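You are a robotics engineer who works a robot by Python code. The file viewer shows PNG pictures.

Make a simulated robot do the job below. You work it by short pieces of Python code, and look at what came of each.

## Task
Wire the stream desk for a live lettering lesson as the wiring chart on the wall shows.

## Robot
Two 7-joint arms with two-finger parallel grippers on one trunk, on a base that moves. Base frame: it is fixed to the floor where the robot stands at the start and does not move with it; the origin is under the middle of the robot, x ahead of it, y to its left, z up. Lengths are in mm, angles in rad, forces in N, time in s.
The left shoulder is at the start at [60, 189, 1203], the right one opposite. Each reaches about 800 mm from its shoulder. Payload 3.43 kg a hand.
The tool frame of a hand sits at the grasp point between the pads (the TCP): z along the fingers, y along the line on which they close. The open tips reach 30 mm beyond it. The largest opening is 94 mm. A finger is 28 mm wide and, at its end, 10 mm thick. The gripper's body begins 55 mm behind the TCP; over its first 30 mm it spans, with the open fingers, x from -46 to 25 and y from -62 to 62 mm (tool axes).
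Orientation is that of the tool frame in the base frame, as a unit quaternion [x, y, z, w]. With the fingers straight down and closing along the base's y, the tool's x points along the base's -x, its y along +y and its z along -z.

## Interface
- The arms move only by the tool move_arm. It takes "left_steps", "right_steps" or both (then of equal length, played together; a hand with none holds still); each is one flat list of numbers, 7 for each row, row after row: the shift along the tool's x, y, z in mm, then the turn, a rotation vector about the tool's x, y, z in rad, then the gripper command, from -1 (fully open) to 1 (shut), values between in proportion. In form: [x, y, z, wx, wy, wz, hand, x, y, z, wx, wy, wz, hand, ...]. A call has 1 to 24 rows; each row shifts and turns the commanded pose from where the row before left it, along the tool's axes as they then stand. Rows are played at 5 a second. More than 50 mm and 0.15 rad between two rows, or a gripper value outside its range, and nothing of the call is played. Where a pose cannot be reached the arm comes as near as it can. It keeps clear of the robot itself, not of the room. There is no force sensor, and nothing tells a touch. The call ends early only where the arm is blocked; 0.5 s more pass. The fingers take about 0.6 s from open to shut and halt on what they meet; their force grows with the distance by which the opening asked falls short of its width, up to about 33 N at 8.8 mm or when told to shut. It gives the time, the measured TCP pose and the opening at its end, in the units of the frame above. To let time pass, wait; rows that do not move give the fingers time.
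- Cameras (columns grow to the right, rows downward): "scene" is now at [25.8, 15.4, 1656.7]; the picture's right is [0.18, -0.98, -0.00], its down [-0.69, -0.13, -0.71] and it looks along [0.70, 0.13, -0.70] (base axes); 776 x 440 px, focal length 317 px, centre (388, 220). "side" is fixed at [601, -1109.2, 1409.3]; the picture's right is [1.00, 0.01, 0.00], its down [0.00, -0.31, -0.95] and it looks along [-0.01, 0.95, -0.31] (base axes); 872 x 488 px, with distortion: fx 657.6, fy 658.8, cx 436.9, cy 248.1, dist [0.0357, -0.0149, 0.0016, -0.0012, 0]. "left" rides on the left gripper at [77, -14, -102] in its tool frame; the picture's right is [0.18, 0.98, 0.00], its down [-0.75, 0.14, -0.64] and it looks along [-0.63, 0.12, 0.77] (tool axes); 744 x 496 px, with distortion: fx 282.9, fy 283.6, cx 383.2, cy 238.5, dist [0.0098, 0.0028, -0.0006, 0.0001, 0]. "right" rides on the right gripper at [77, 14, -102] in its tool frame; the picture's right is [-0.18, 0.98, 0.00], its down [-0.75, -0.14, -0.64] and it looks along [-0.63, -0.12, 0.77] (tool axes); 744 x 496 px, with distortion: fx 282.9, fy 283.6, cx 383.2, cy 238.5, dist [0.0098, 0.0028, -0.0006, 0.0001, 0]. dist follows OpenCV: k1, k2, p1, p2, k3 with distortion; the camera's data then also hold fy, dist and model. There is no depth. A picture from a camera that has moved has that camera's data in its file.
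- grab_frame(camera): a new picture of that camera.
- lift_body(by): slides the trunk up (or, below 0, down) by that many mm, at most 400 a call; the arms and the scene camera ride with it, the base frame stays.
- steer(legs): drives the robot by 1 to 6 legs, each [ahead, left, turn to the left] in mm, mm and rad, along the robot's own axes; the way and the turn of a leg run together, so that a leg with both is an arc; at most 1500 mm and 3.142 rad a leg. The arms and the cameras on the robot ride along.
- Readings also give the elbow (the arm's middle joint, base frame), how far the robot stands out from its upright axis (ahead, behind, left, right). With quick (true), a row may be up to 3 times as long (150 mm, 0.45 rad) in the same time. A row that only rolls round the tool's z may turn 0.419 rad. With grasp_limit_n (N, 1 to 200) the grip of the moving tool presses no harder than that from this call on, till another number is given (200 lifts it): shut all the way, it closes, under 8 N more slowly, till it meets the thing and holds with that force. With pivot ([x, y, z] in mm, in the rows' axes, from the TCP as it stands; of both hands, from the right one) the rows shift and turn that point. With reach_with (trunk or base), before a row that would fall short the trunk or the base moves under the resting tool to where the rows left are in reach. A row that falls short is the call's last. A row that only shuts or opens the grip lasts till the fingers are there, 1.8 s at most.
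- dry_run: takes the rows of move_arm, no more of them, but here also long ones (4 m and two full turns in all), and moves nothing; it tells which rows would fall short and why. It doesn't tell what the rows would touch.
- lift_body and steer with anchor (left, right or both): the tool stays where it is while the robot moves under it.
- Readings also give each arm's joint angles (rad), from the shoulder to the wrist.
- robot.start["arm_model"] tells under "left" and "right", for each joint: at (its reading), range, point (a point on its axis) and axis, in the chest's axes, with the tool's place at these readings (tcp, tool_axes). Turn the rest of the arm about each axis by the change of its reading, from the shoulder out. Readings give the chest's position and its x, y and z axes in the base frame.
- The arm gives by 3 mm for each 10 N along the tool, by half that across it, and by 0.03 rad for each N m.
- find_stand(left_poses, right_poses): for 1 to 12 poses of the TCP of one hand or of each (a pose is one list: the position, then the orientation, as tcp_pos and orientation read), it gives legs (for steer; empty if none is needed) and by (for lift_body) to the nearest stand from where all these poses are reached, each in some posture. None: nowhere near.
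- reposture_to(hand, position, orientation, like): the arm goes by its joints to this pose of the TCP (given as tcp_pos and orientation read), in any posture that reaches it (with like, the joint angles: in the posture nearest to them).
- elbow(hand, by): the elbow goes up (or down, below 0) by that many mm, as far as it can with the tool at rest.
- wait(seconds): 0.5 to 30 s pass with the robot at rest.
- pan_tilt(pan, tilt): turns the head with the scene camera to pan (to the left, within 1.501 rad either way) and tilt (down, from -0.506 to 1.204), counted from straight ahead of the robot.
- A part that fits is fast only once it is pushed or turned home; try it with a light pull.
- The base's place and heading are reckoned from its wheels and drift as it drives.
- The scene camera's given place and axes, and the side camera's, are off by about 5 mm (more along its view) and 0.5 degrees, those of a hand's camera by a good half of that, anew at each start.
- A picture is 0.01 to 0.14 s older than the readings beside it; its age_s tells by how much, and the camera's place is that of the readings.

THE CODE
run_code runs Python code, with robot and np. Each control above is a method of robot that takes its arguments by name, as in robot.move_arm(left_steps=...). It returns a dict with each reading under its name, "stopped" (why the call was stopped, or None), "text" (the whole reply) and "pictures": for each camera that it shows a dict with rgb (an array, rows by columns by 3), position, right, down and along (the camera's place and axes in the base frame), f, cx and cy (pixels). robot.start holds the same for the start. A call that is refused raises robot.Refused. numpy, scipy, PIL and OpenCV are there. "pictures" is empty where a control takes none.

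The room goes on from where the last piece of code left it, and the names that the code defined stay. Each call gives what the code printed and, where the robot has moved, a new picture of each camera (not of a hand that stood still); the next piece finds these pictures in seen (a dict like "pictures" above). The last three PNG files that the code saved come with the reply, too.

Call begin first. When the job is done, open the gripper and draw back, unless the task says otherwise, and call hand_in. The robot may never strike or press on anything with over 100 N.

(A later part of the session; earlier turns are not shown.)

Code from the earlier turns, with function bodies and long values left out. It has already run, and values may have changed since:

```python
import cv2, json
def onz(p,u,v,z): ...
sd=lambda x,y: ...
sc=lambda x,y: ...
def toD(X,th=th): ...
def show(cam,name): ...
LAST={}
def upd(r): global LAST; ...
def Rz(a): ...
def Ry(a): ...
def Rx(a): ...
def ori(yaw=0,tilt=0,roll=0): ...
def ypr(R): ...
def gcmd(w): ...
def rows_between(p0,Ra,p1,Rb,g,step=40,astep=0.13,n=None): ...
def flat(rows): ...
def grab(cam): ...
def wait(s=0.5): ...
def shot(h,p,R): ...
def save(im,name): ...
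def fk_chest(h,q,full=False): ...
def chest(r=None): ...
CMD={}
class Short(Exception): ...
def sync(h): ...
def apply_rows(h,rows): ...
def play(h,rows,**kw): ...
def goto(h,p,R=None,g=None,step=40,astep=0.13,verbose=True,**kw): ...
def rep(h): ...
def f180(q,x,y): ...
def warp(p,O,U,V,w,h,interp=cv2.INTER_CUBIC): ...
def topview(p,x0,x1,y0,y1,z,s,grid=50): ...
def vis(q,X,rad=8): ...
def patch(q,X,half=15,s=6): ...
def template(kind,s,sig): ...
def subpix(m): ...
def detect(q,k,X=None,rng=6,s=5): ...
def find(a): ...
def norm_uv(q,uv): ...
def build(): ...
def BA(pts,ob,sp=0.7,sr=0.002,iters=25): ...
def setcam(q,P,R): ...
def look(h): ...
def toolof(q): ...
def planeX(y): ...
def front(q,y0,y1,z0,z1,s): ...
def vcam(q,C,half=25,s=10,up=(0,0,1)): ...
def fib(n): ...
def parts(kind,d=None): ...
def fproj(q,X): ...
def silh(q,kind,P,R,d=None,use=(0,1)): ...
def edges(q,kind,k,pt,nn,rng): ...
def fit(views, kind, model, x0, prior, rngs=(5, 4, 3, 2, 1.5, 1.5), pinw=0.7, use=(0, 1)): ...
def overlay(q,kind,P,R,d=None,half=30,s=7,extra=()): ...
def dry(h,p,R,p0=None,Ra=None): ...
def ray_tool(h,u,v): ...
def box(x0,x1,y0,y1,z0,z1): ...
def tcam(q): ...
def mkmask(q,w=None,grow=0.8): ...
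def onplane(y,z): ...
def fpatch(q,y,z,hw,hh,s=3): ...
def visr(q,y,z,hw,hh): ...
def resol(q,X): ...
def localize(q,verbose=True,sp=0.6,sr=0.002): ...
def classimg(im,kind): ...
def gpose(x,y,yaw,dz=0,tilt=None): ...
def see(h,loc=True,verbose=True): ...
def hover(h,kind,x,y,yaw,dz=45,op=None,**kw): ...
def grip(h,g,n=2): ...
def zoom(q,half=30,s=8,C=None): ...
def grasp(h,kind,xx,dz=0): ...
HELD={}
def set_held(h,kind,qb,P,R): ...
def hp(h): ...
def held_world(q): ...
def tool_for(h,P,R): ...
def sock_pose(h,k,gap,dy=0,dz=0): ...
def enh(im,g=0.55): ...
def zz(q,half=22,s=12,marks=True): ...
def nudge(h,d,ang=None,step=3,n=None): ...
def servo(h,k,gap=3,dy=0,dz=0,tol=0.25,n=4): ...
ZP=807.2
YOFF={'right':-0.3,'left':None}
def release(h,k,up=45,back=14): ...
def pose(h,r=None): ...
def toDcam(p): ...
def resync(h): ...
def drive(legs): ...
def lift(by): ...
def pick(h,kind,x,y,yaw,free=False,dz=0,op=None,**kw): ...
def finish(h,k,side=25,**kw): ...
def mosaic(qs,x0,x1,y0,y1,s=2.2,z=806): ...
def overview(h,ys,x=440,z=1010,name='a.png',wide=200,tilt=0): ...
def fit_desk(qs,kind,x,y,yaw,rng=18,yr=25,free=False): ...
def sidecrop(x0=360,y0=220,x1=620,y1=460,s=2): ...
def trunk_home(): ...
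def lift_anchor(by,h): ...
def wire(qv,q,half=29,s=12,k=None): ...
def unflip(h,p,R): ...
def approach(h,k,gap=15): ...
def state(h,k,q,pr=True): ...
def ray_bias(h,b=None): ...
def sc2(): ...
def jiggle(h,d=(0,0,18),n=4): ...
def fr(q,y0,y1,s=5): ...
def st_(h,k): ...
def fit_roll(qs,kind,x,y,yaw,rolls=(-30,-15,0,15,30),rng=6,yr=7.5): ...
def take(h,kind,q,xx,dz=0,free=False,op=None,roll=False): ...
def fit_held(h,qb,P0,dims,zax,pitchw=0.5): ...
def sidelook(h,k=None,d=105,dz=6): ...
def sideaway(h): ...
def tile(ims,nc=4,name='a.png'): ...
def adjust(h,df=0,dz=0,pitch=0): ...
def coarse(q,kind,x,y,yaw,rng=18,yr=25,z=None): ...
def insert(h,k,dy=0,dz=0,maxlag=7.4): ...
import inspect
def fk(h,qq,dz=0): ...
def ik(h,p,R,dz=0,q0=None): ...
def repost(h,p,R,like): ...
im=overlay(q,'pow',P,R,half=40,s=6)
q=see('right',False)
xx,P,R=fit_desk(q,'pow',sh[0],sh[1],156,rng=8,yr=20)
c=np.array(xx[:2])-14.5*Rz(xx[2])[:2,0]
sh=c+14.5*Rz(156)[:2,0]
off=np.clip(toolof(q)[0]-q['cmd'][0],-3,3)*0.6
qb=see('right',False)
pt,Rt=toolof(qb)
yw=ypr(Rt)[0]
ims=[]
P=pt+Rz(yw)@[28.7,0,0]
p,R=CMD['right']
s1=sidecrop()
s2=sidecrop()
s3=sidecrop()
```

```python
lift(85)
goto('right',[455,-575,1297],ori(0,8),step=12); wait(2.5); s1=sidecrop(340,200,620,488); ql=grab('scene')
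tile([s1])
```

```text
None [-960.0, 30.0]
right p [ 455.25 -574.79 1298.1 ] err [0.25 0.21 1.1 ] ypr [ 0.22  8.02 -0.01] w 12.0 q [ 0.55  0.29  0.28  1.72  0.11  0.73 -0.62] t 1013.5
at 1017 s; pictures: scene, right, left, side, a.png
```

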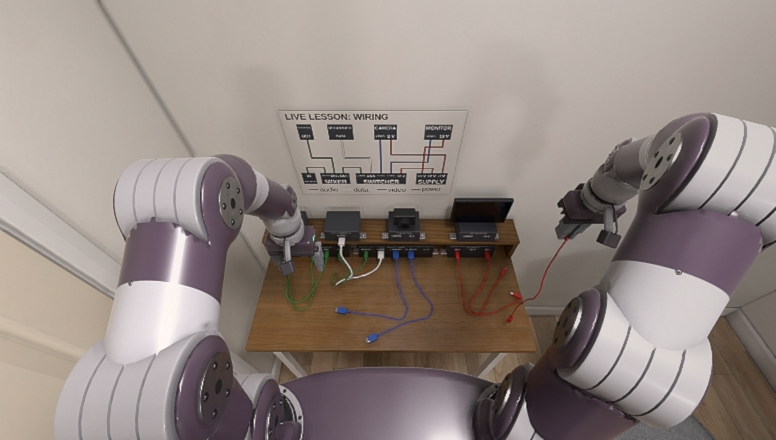

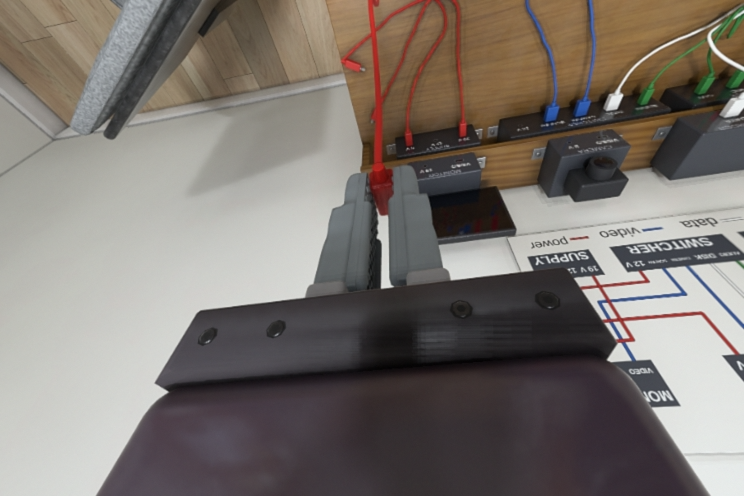

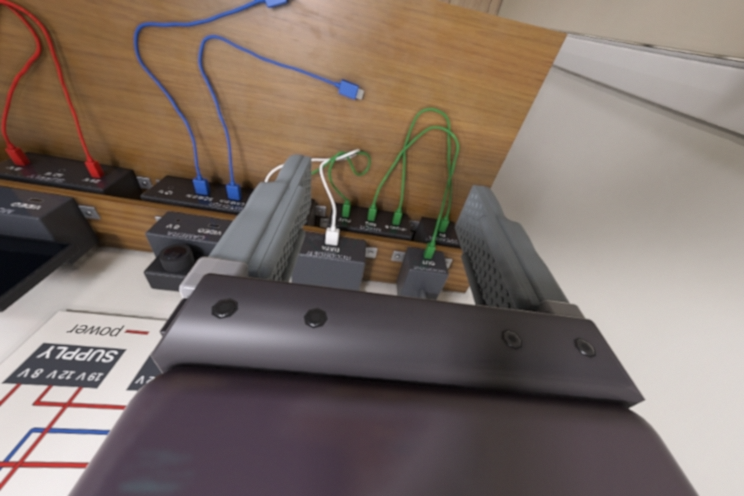

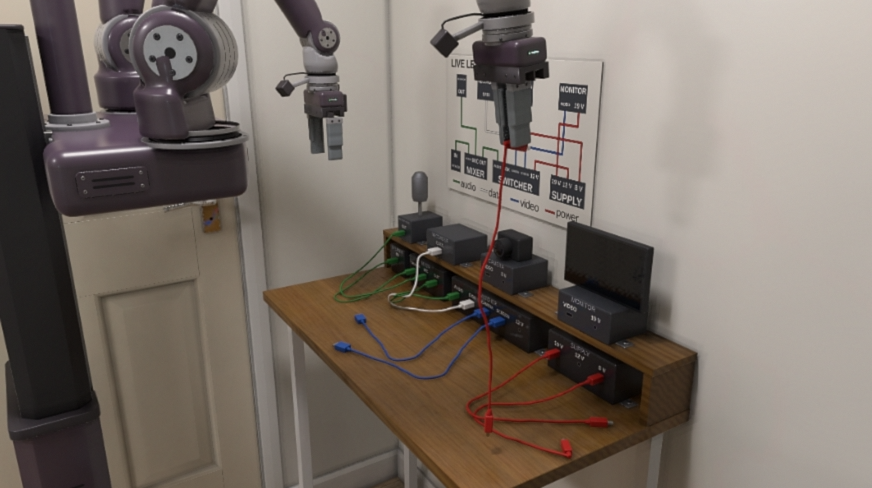

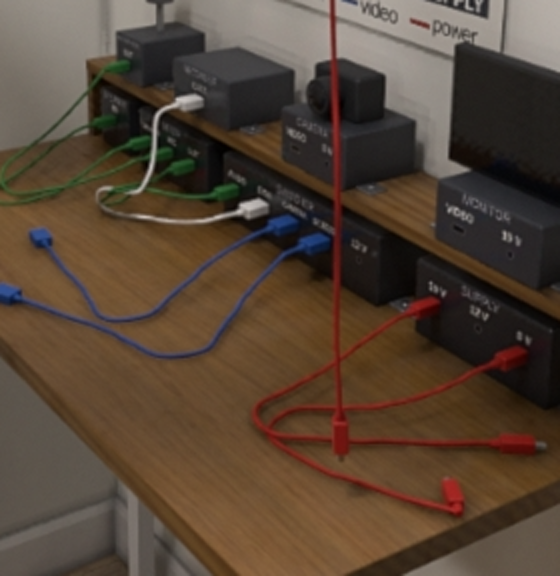

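```python
wait(4.0)
a=grab('side'); b=grab('scene'); print([k for k in a])
def ray_(q,u,v):
    K=np.array([[q['f'],0,q['cx']],[0,q.get('fy',q['f']),q['cy']],[0,0,1.]]); d=np.array(q.get('dist',[0,0,0,0,0]),float)
    x,y=cv2.undistortPoints(np.array([[[u,v]]],float),K,d)[0,0]
    w=np.array(q['along'])+x*np.array(q['right'])+y*np.array(q['down']); return np.array(q['position'],float),w/np.linalg.norm(w)
def tri_(rs):
    A=sum(np.eye(3)-np.outer(d,d) for o,d in rs); bb=sum((np.eye(3)-np.outer(d,d))@o for o,d in rs); return np.linalg.solve(A,bb)
print(a['position'],b['position'])
print(tri_([ray_(a,488,423),ray_(b,510,319)]))
tile([cv2.resize(a['rgb'][380:460,450:550],None,fx=6,fy=6),cv2.resize(b['rgb'][270:350,470:570],None,fx=6,fy=6)])
```

```text
['position', 'right', 'down', 'along', 'f', 'cx', 'cy', 'fy', 'dist', 'model', 'age_s', 'rgb', 'cam']
[ -105.15 -1257.17  1409.3 ] [  54.15 -187.78 1831.4 ]
[ 428.72 -570.62  852.65]
at 1024 s; pictures: scene, side, a.png
```

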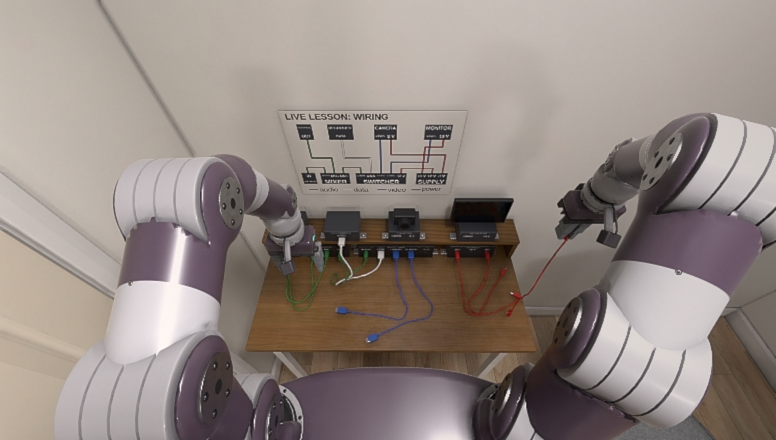

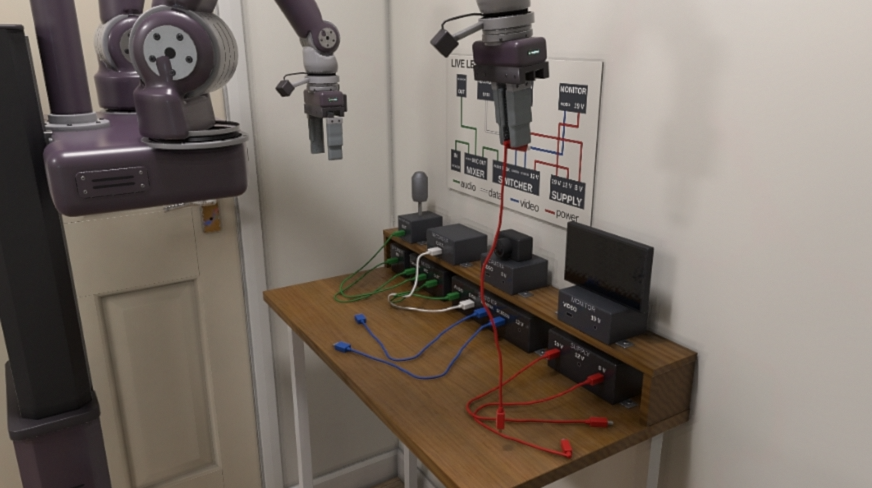

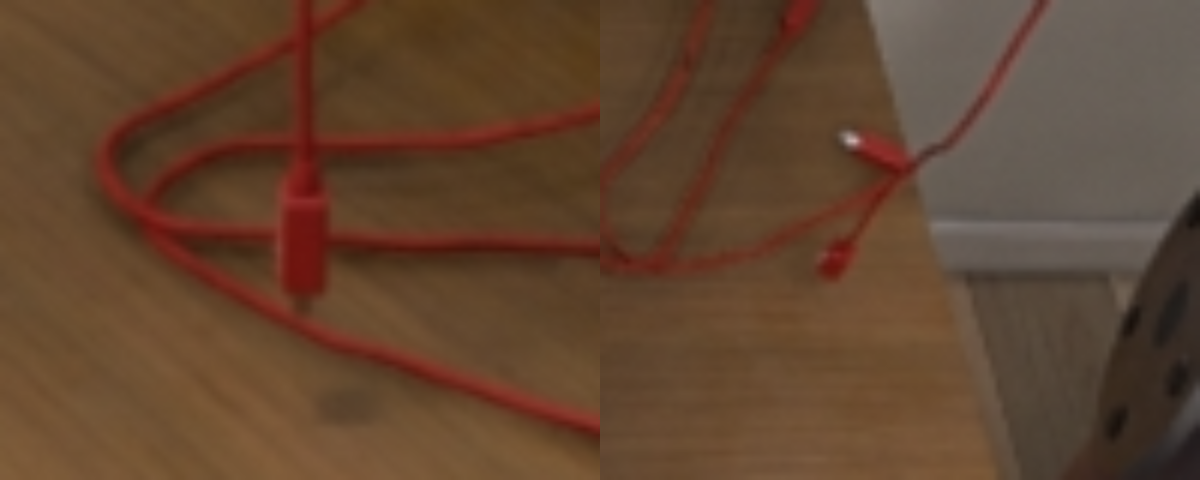

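```python
goto('right',[418,-585,1295],step=6); wait(1.5)
goto('right',[418,-580,1268],step=6)
goto('right',[418,-510,1240],step=12); s1=sidecrop(340,260,620,488)
goto('right',[425,-430,1170],step=15)
lift_anchor(-90,'right')
goto('right',[450,-380,1085],step=15); s2=sidecrop(340,260,620,488)
lift_anchor(-95,'right')
goto('right',[520,-340,985],ori(0,8),step=15)
goto('right',[570,-330,920],ori(0,10),step=15)
approach('right','SW_12',25); q=see('right'); print(state('right','SW_12',q))
qr=sidelook('right',d=105,dz=10)
tile([wire(qr,q,29,12),zz(q,s=9),s1,s2])
```

```text
right p [ 418.66 -583.57 1296.7 ] err [0.66 1.43 1.7 ] ypr [ 0.22  8.02 -0.01] w 12.0 q [ 0.62  0.2   0.31  1.82  0.13  0.69 -0.72] t 1025.5
right p [ 417.99 -580.02 1270.  ] err [-0.01 -0.02  2.  ] ypr [ 0.22  8.02 -0.01] w 12.0 q [ 0.61  0.23  0.35  1.84  0.14  0.6  -0.72] t 1028.6
right p [ 418.75 -508.43 1242.2 ] err [0.75 1.57 2.2 ] ypr [ 0.22  8.02 -0.01] w 12.0 q [ 0.43  0.18  0.43  1.97  0.14  0.45 -0.55] t 1030.7
right p [ 425.17 -430.03 1170.6 ] err [ 0.17 -0.03  0.6 ] ypr [ 0.22  8.02 -0.01] w 12.0 q [ 0.18  0.29  0.55  1.98  0.14  0.18 -0.32] t 1033.7
None [-870.0, 120.0]
right p [ 451.44 -379.7  1084.7 ] err [ 1.44  0.3  -0.3 ] ypr [ 0.21  7.99 -0.12] w 12.0 q [ 0.02  0.32  0.56  1.89  0.01  0.24 -0.02] t 1038.3
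None [-775.0, 215.0]
right p [ 519.65 -341.65  985.2 ] err [-0.35 -1.65  0.2 ] ypr [-0.25  8.24 -0.05] w 12.0 q [-0.09  0.48  0.5   1.61 -0.04  0.4   0.13] t 1044.4
right p [ 569.9  -331.18  921.3 ] err [-0.1  -1.18  1.3 ] ypr [-0.37  9.77 -0.13] w 12.0 q [-0.1   0.76  0.47  1.36 -0.06  0.37  0.16] t 1046.1
right p [ 593.31 -327.75  884.6 ] err [ 0.14 -0.4  -0.58] ypr [-0.95 10.02 -0.03] w 12.0 q [-0.1   0.92  0.44  1.22 -0.05  0.39  0.16] t 1047.0
right p [ 622.4  -330.43  870.5 ] err [-0.77 -3.08  0.32] ypr [-0.79 22.23  0.02] w 12.0 q [-0.1   0.92  0.56  1.15 -0.34  0.13  0.44] t 1048.4
 loc right n 39 2 dx [-0.79 -0.1  -0.45  1.28 -0.89 -2.58] res 0.1
(array([-26.41,  -2.57,  -0.55]), array([-0.  ,  0.  , -0.01]), array([-25.,  -0.,   0.]))
 loc left n 7 0 dx [-0.71 -1.21  0.31 -1.33  0.39 -1.33] res 0.19
at 1054 s; pictures: scene, right, left, side, a.png
```

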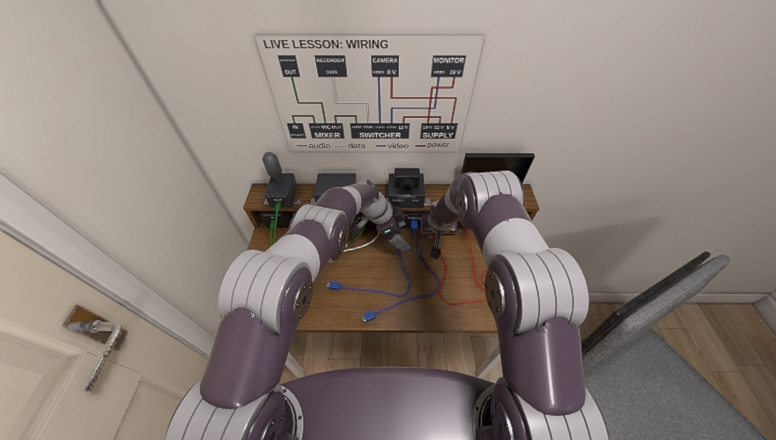

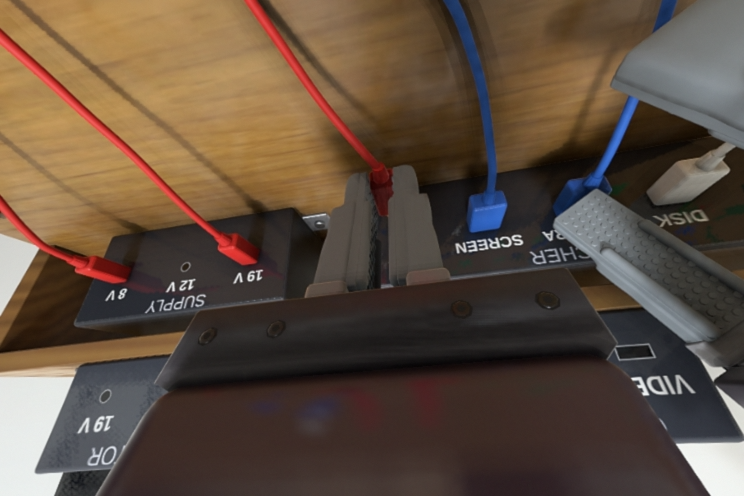

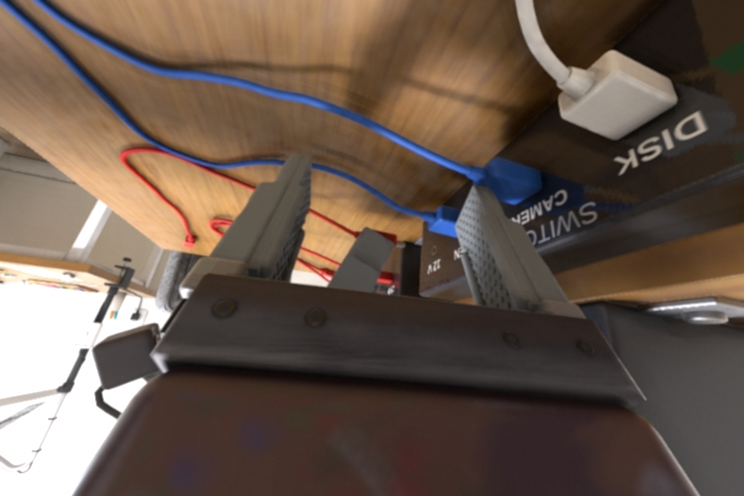

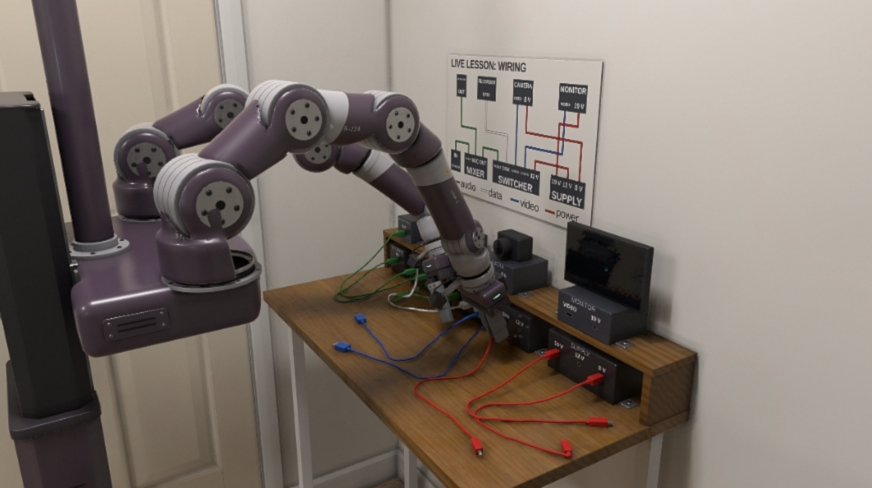

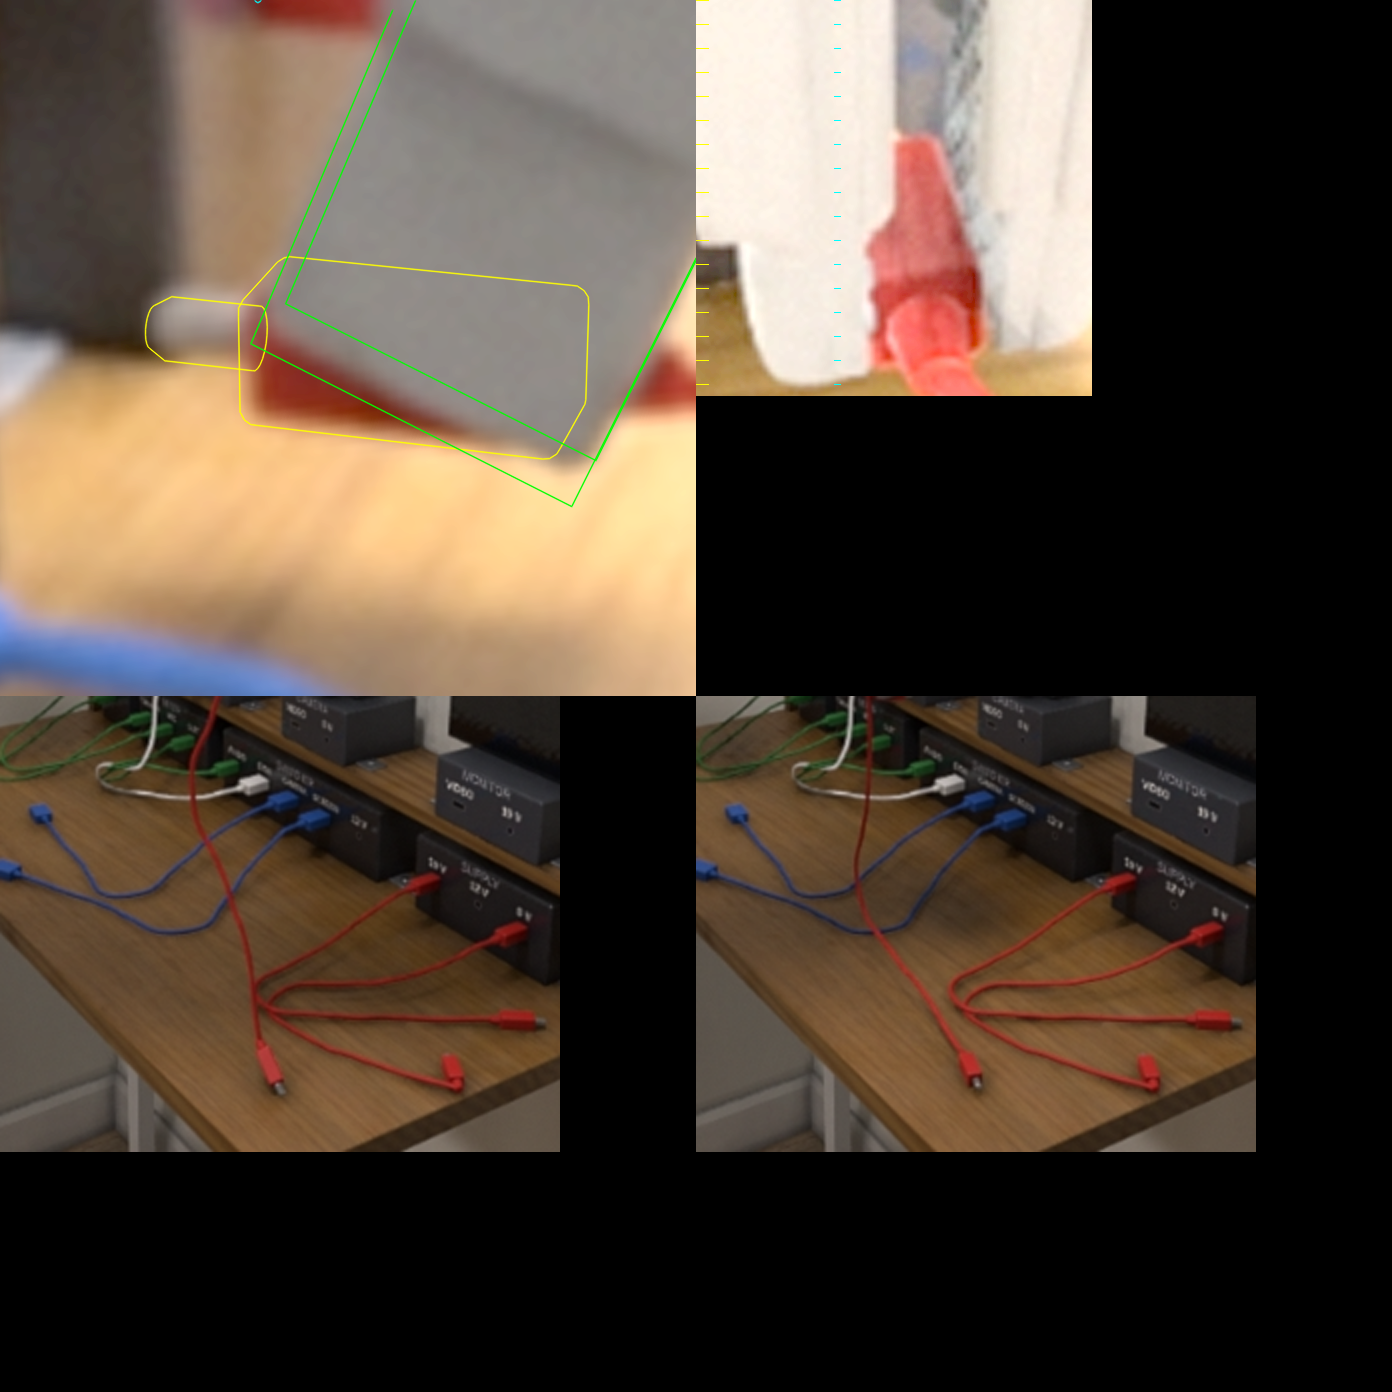

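```python
adjust('right',-1.0,0.4,0); sideaway('right'); goto('left',[440,-20,1010],ori(0,0)); tile(finish('right','SW_12'))
```

```text
left p [ 439.97  -19.86 1011.6 ] err [-0.03  0.14  1.6 ] ypr [-0.46  0.08 -0.14] w 79.6 q [-0.07  0.02  0.99  1.5   0.    0.63  0.05] t 1058.5
 loc right n 39 2 dx [-1.16 -0.84 -0.8   1.22 -0.62 -2.76] res 0.09
 start [-3.14 -0.23  0.15] [-0.01  0.06 -0.32] base [1.66 3.02 1.08]
 depth/lag/z 1.5/1.5/0.4 2.7/2.8/0.4 3.6/3.9/0.3 4.2/5.3/0.3 8.0/3.5/0.3 8.7/4.3/0.3 8.7/5.8/0.3 end [8.75 0.09 0.28] click True
 pull test: moved -0.01
 loc right n 35 2 dx [-0.58 -0.14 -0.97  0.2  -0.02 -2.17] res 0.06
OK True
at 1077 s; pictures: scene, right, left, side, a.png
```

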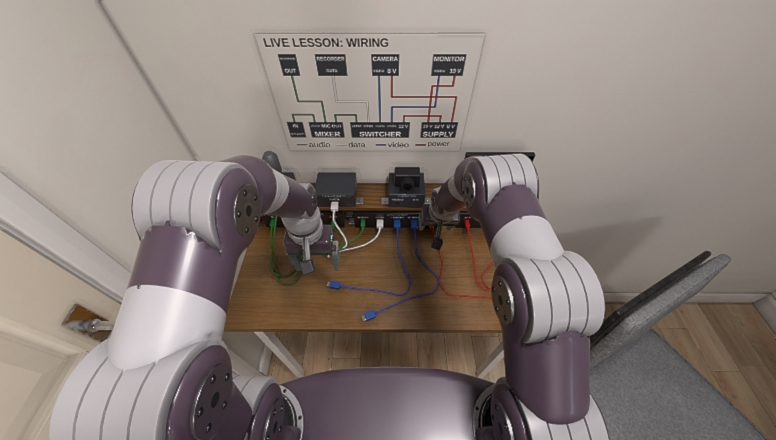

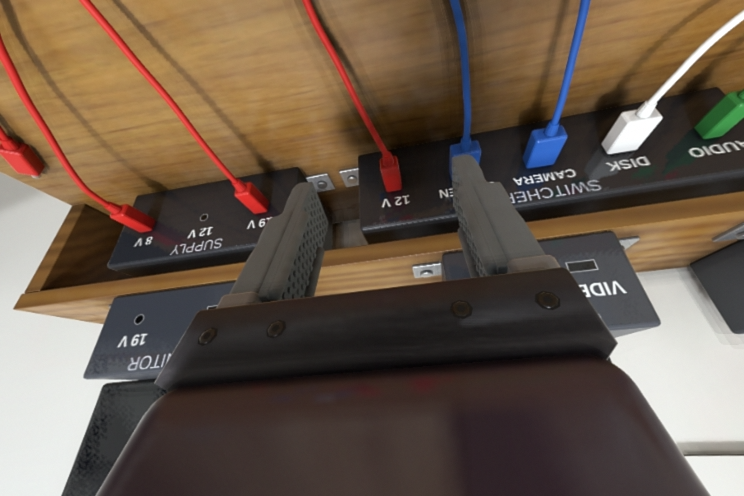

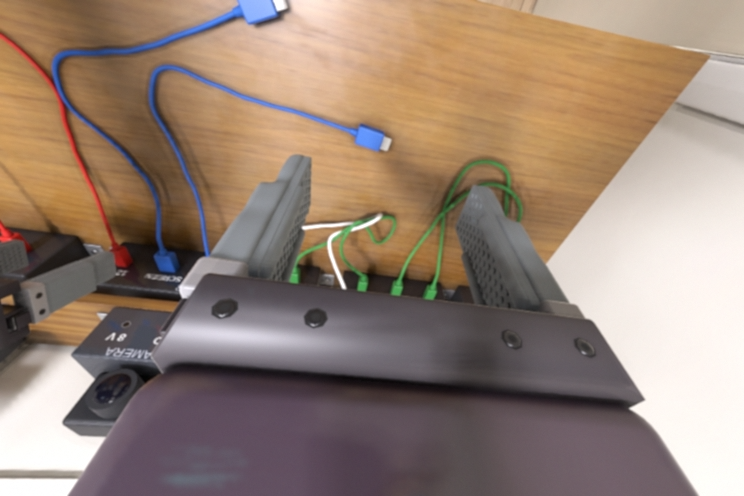

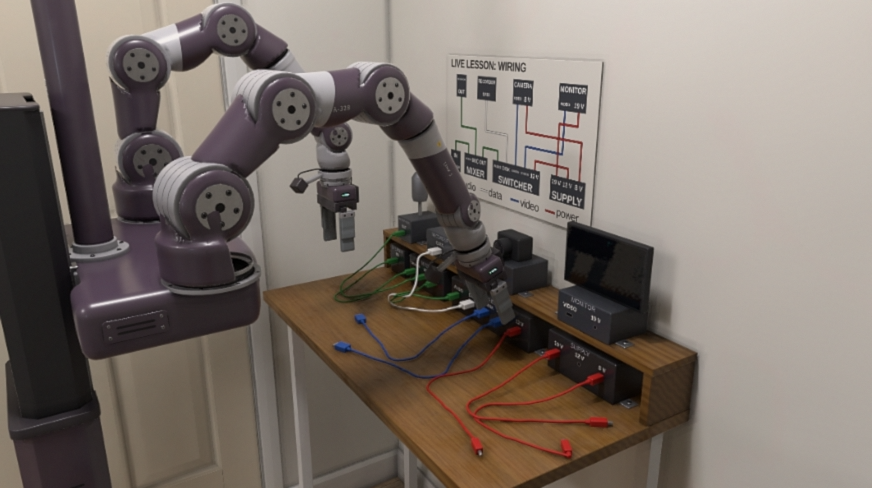

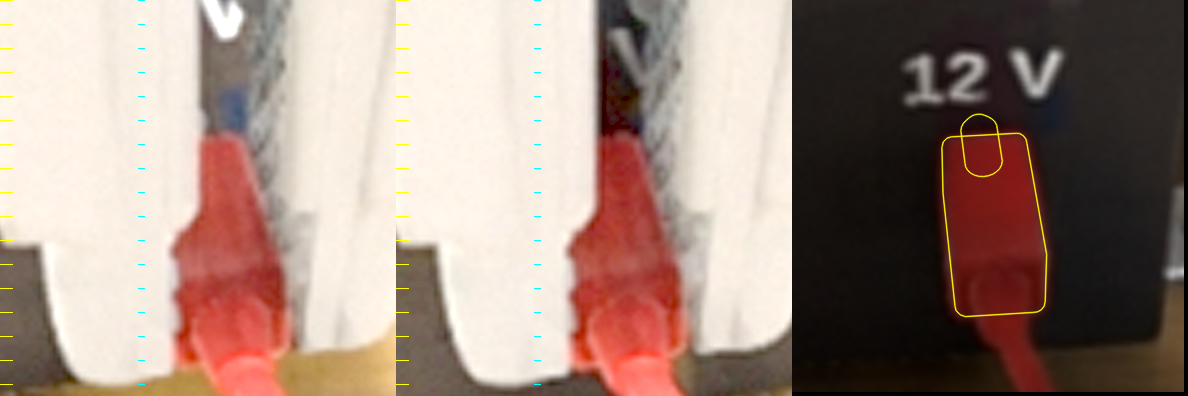

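```python
goto('right',[500,-350,1000],ori(0,5))
qs=overview('right',[-380,-520],x=410,wide=260)
```

```text
right p [ 499.33 -352.97  999.8 ] err [-0.67 -2.97 -0.2 ] ypr [-0.11  5.19 -0.23] w 70.3 q [-0.06  0.42  0.49  1.66 -0.02  0.48  0.08] t 1078.3
at 1082 s; pictures: scene, right, side, a.png
```

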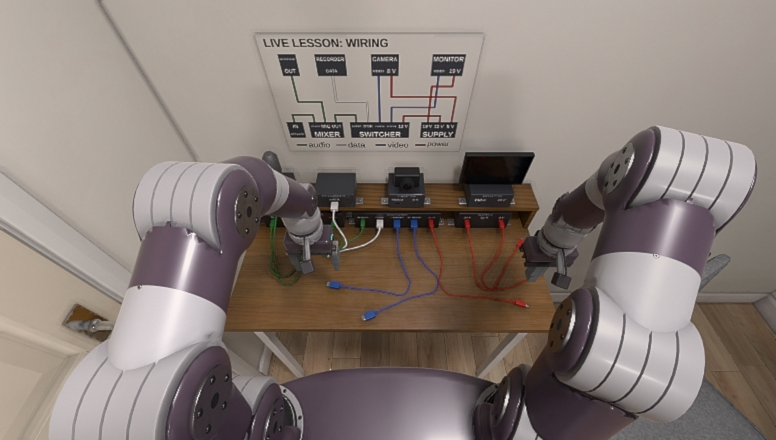

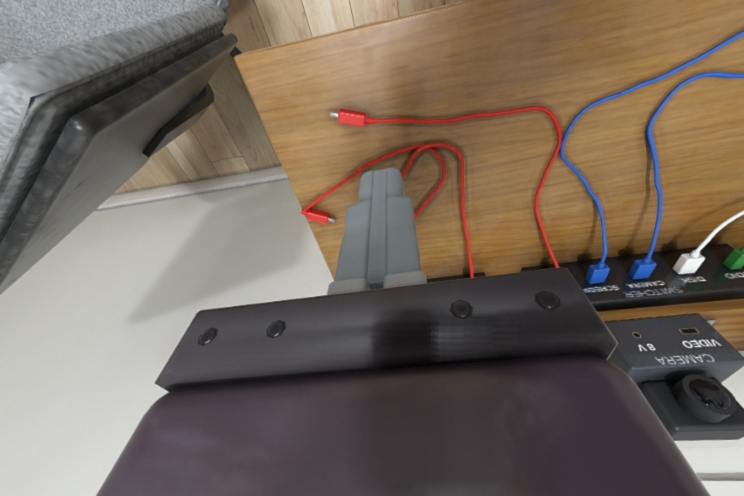

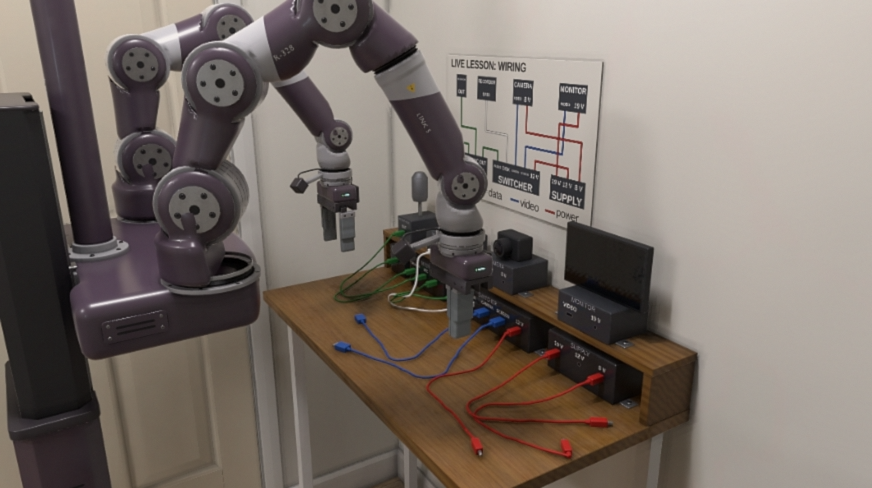

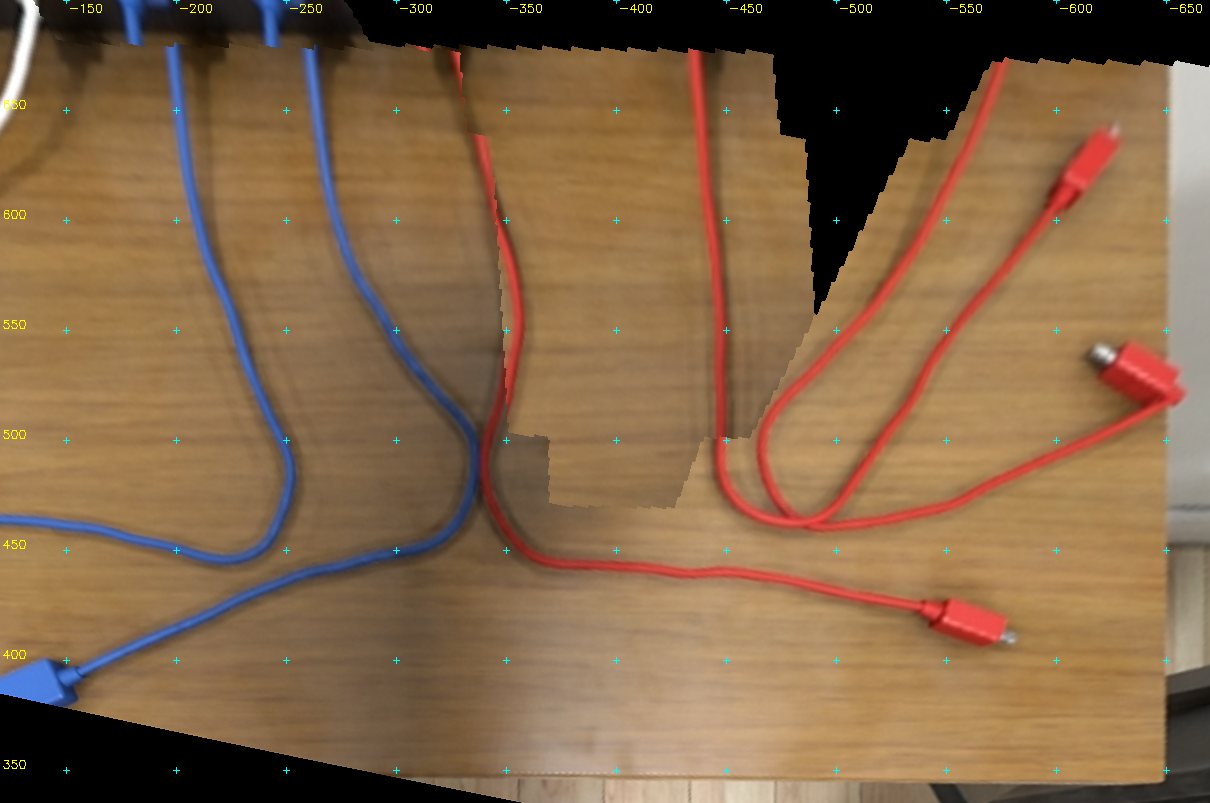

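```python
goto('right',[420,-540,950],ori(-100,12))
print(dry('right',*gpose(412,-574,-108,0)))
q,xx,im=pick('right','pow',412,-574,-108,op=30)
xr,P,R=fit_roll(q,'pow',*xx[:3])
tile([im,overlay(q,'pow',P,R,half=40,s=6)])
```

```text
right p [ 418.02 -542.03  949.7 ] err [-1.98 -2.03 -0.3 ] ypr [-100.38   11.97   -0.18] w 0.0 q [ 0.36  0.32  0.85  1.55 -0.5   0.44  1.84] t 1084.9
every row is in reach
right p [ 417.81 -550.02  882.2 ] err [-2.69 -2.17  1.6 ] ypr [-108.08   21.87    0.05] w 30.1 q [ 0.29  0.47  1.05  1.26 -0.84  0.52  2.37] t 1085.9
 plug pow [ 412.01 -570.72 -111.58   -0.05    0.21   -1.48] e 0.43 n 129 coarse 0.91
 plug pow [ 412.43 -570.08 -110.88   -0.02   -0.47   -6.62] e 0.29 n 129 [(0, np.float64(0.3)), (-7, np.float64(0.29)), (-7, np.float64(0.29)), (0, np.float64(0.31)), (-7, np.float64(0.29))]
at 1086 s; pictures: scene, right, side, a.png
```

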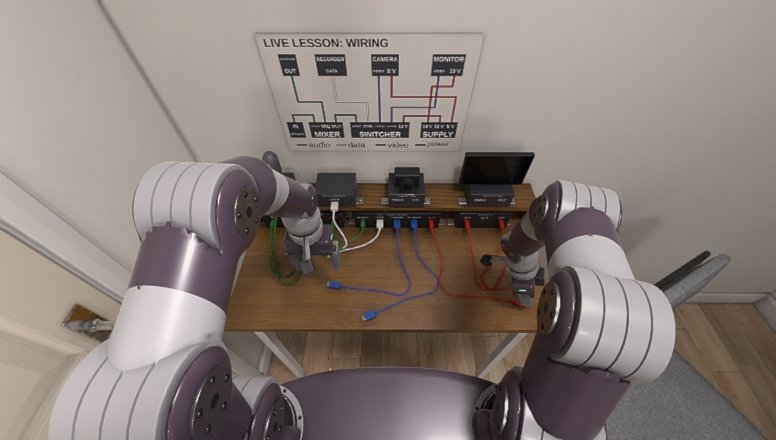

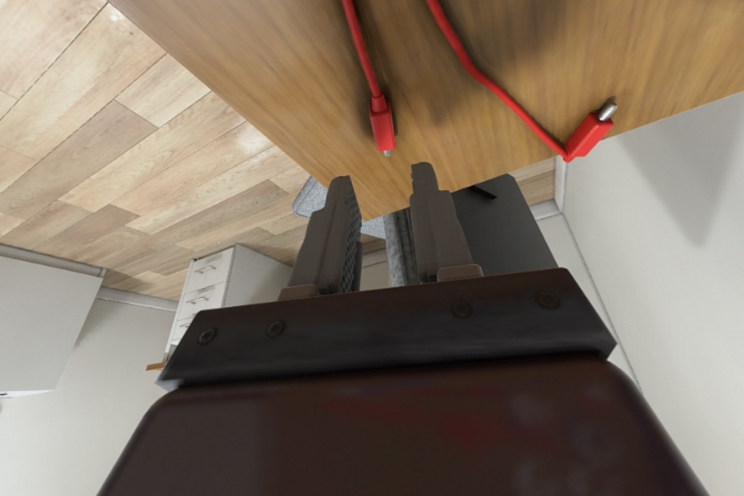

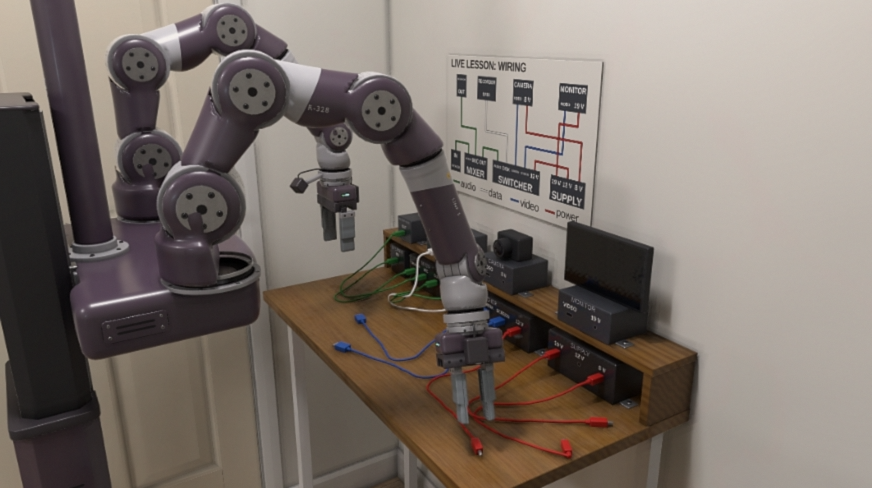

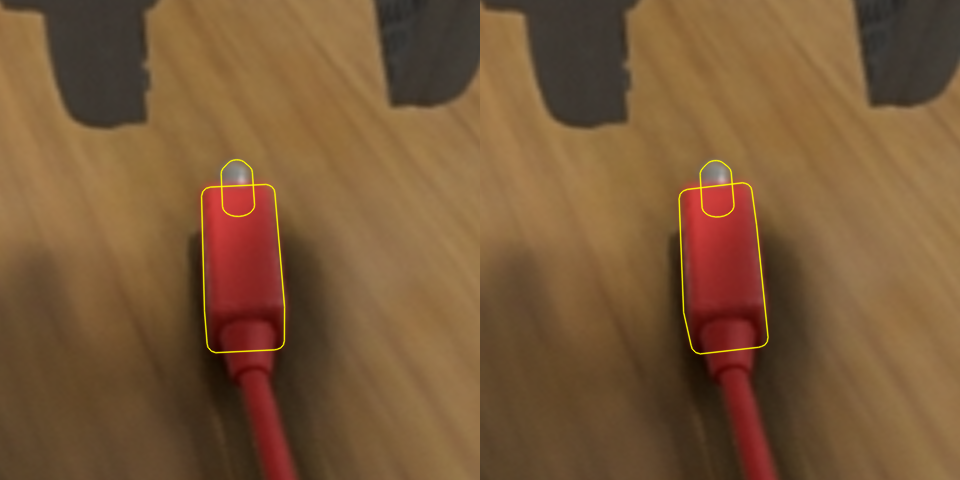

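```python
ims=take('right','pow',q,xx,op=24)
p,R=CMD['right']; goto('right',p+[0,5,55],ori(-105,18),step=15)
goto('right',[460,-520,960],ori(-50,8),step=20)
goto('right',[520,-500,960],ori(0,8),step=20)
goto('right',[570,-498,920],ori(0,10),step=15)
approach('right','SU_12',25); q=see('right'); print(state('right','SU_12',q))
for d in (105,120,135): print(d,ik('left',np.array([615,-498+d,881.]),ori(-82,28)))
tile(ims+[zz(q,s=9),zz(HELD['right']['qb'],s=9)])
```

```text
at bottom [-0.63 -0.4   0.17]
 plug pow [ 411.73 -571.   -112.34   -0.04    0.29   -0.88] e 0.49 n 120 coarse 0.88
 held [-14.68   0.5   36.68] pitch 0.48
 w 11.2
right p [ 421.3  -540.11  889.4 ] err [-2.5  -0.61 -1.13] ypr [-105.19   18.37   -0.03] w 11.2 q [ 0.29  0.44  1.03  1.32 -0.77  0.47  2.25] t 1091.8
right p [ 456.99 -521.05  960.2 ] err [-3.01 -1.05  0.2 ] ypr [-50.4    8.08   0.29] w 11.1 q [ 0.35  0.49  0.51  1.74 -0.24  0.28  0.76] t 1093.9
right p [ 517.93 -501.56  959.  ] err [-2.07 -1.56 -1.  ] ypr [-0.24  8.06  0.13] w 11.2 q [ 0.31  0.64  0.4   1.59  0.12  0.38 -0.41] t 1095.8
right p [ 568.7  -499.44  918.9 ] err [-1.3  -1.44 -1.1 ] ypr [-0.34 10.03 -0.09] w 11.1 q [ 0.28  0.85  0.36  1.38  0.12  0.39 -0.37] t 1097.3
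right p [ 590.64 -500.07  885.7 ] err [-2.22 -2.98  0.1 ] ypr [-0.93  9.51  0.23] w 11.1 q [ 0.26  1.01  0.31  1.22  0.1   0.44 -0.33] t 1098.4
right p [ 621.5  -498.77  871.2 ] err [-1.36 -1.68  0.6 ] ypr [-0.98 21.34 -0.05] w 11.1 q [ 0.27  1.    0.43  1.16  0.46  0.2  -0.68] t 1099.8
 loc right n 6 0 dx [-0.75 -0.05 -0.54  0.13  1.68  0.83] res 0.06
(array([-27.87,  -2.67,  -1.07]), array([-0.  ,  0.  , -0.01]), array([-25.,  -0.,   0.]))
105 (array([-0.54,  1.81, -0.21,  0.34,  0.47,  0.93, -1.13]), 7.3, 0.03)
120 (array([-0.51,  1.81, -0.21,  0.34,  0.48,  0.94, -1.15]), 2.8, 0.02)
135 (array([-0.49,  1.68, -0.11,  0.46,  0.52,  0.88, -1.23]), 0.0, 0.08)
at 1100 s; pictures: scene, right, side, a.png
```

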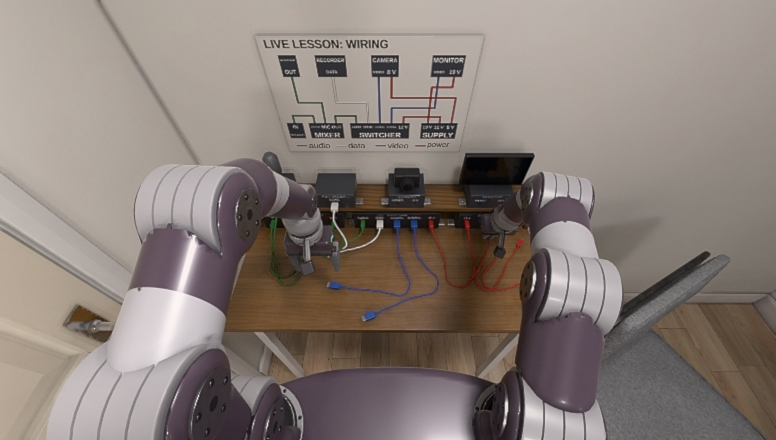

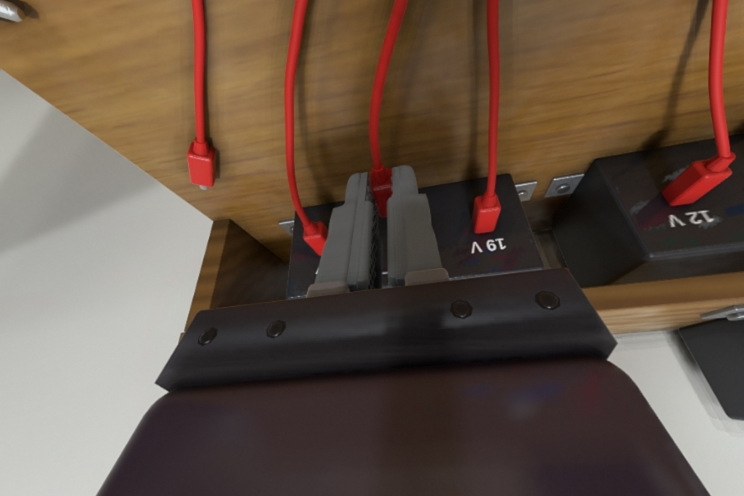

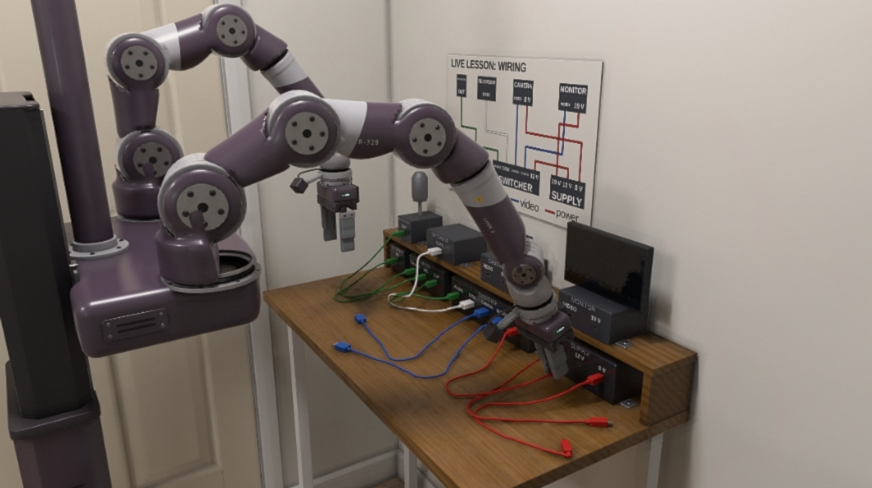

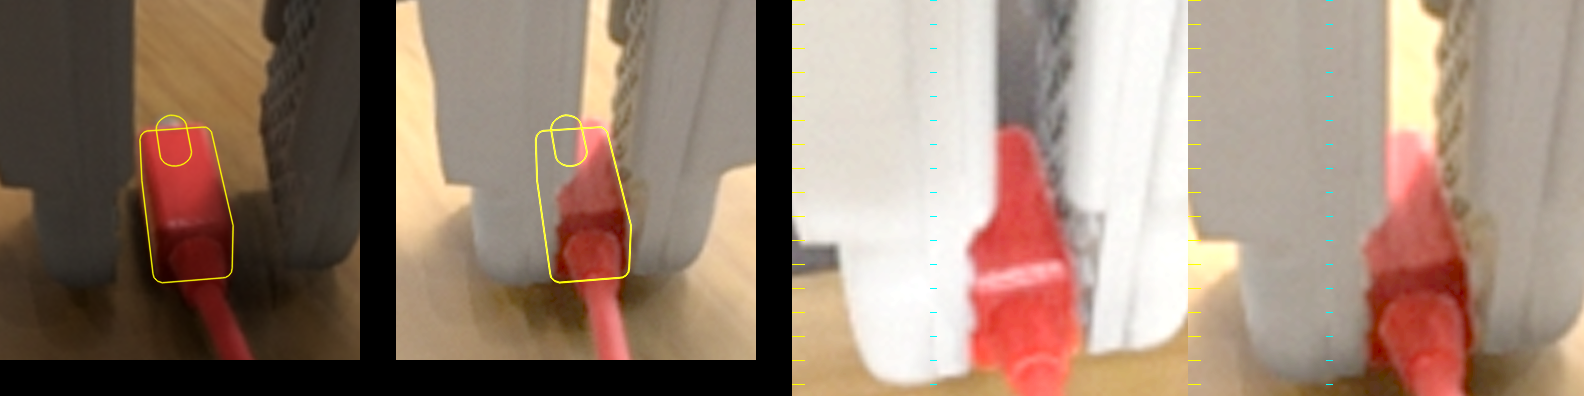

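```python
goto('left',[480,-220,1000],ori(-40,10))
qr=sidelook('right',d=138,dz=10)
tile([wire(qr,q,29,12)])
```

```text
left p [ 479.43 -220.74 1003.1 ] err [-0.57 -0.74  3.1 ] ypr [-40.14   9.89   0.02] w 79.6 q [-0.51  0.26  0.94  1.21  0.06  0.56 -0.24] t 1102.5
 loc left n 4 0 dx [-1.36 -0.6  -0.32 -0.34  1.26 -1.73] res 0.09
at 1107 s; pictures: scene, left, side, a.png
```

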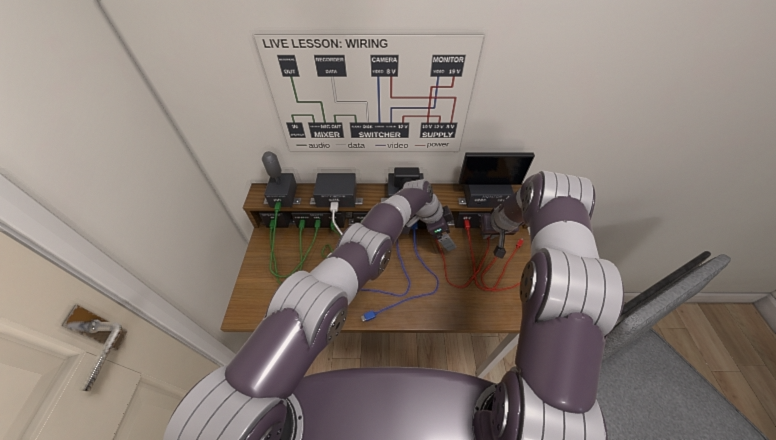

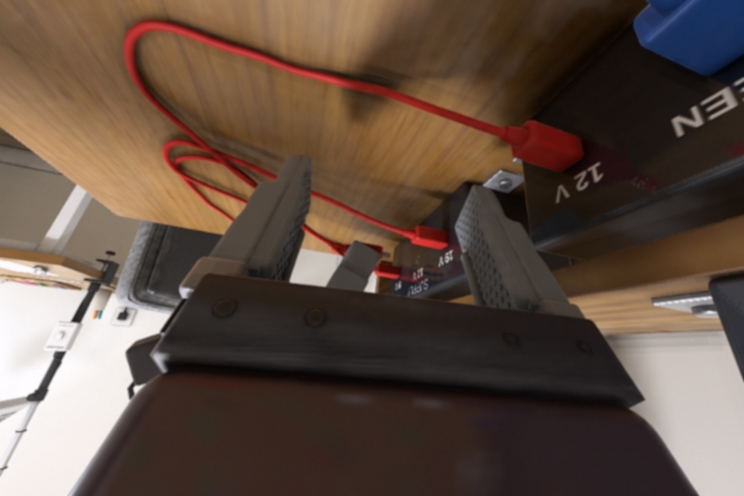

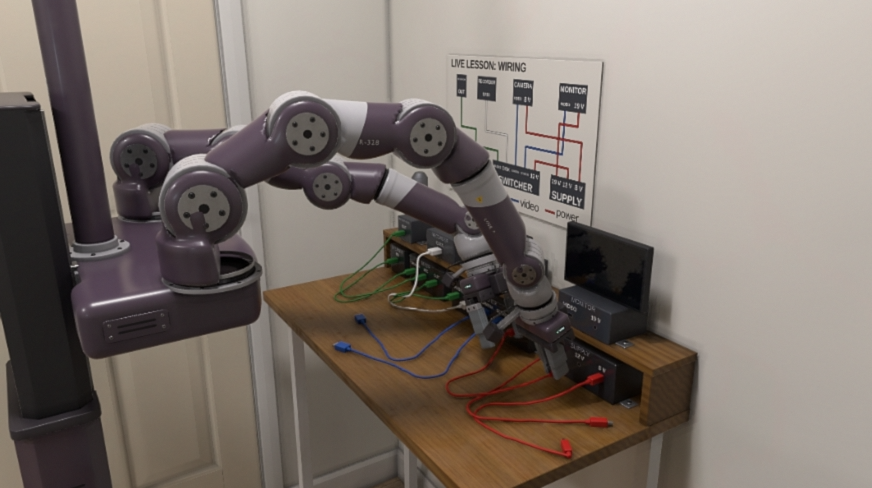

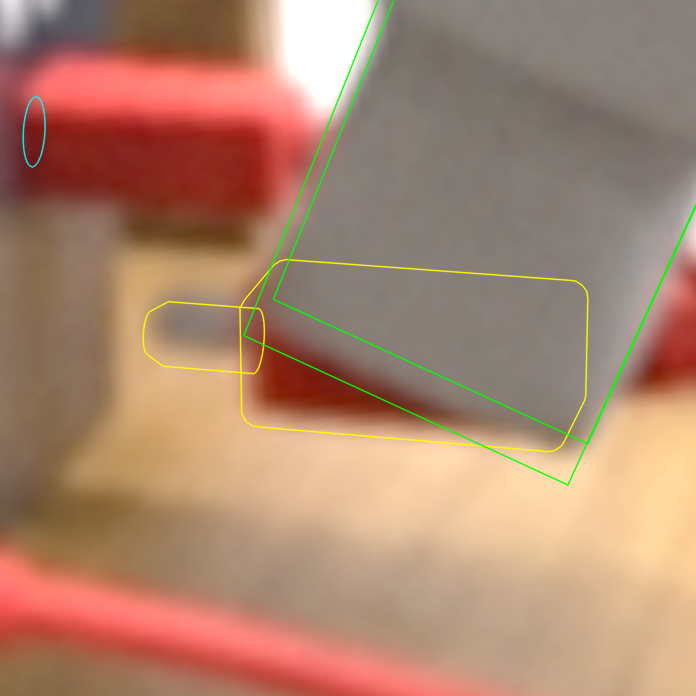

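```python
adjust('right',-0.6,0.5,-0.5); sideaway('right'); goto('left',[440,-20,1010],ori(0,0)); tile(finish('right','SU_12'))
```

```text
left p [ 441.12  -18.1  1010.5 ] err [1.12 1.9  0.5 ] ypr [-0.35 -0.21 -0.3 ] w 79.6 q [-0.06  0.21  0.7   1.7   0.01  0.53  0.04] t 1112.8
 loc right n 6 0 dx [-0.96  0.08 -0.18  0.5   1.09  1.6 ] res 0.06
 start [-3.76  0.24 -0.27] [ 0.04 -0.05  0.14] base [3.12 2.11 1.7 ]
 depth/lag/z 1.4/1.6/-0.6 2.3/3.2/-0.5 3.8/3.7/-0.5 4.6/4.9/-0.5 7.8/3.7/-0.6 8.9/4.1/-0.6 8.9/5.6/-0.7 end [ 8.95  0.13 -0.66] click True
 pull test: moved -0.01
 loc right n 13 0 dx [-1.35 -0.13 -0.71  0.72  3.23  0.86] res 0.04
OK True
at 1131 s; pictures: scene, right, left, side, a.png
```

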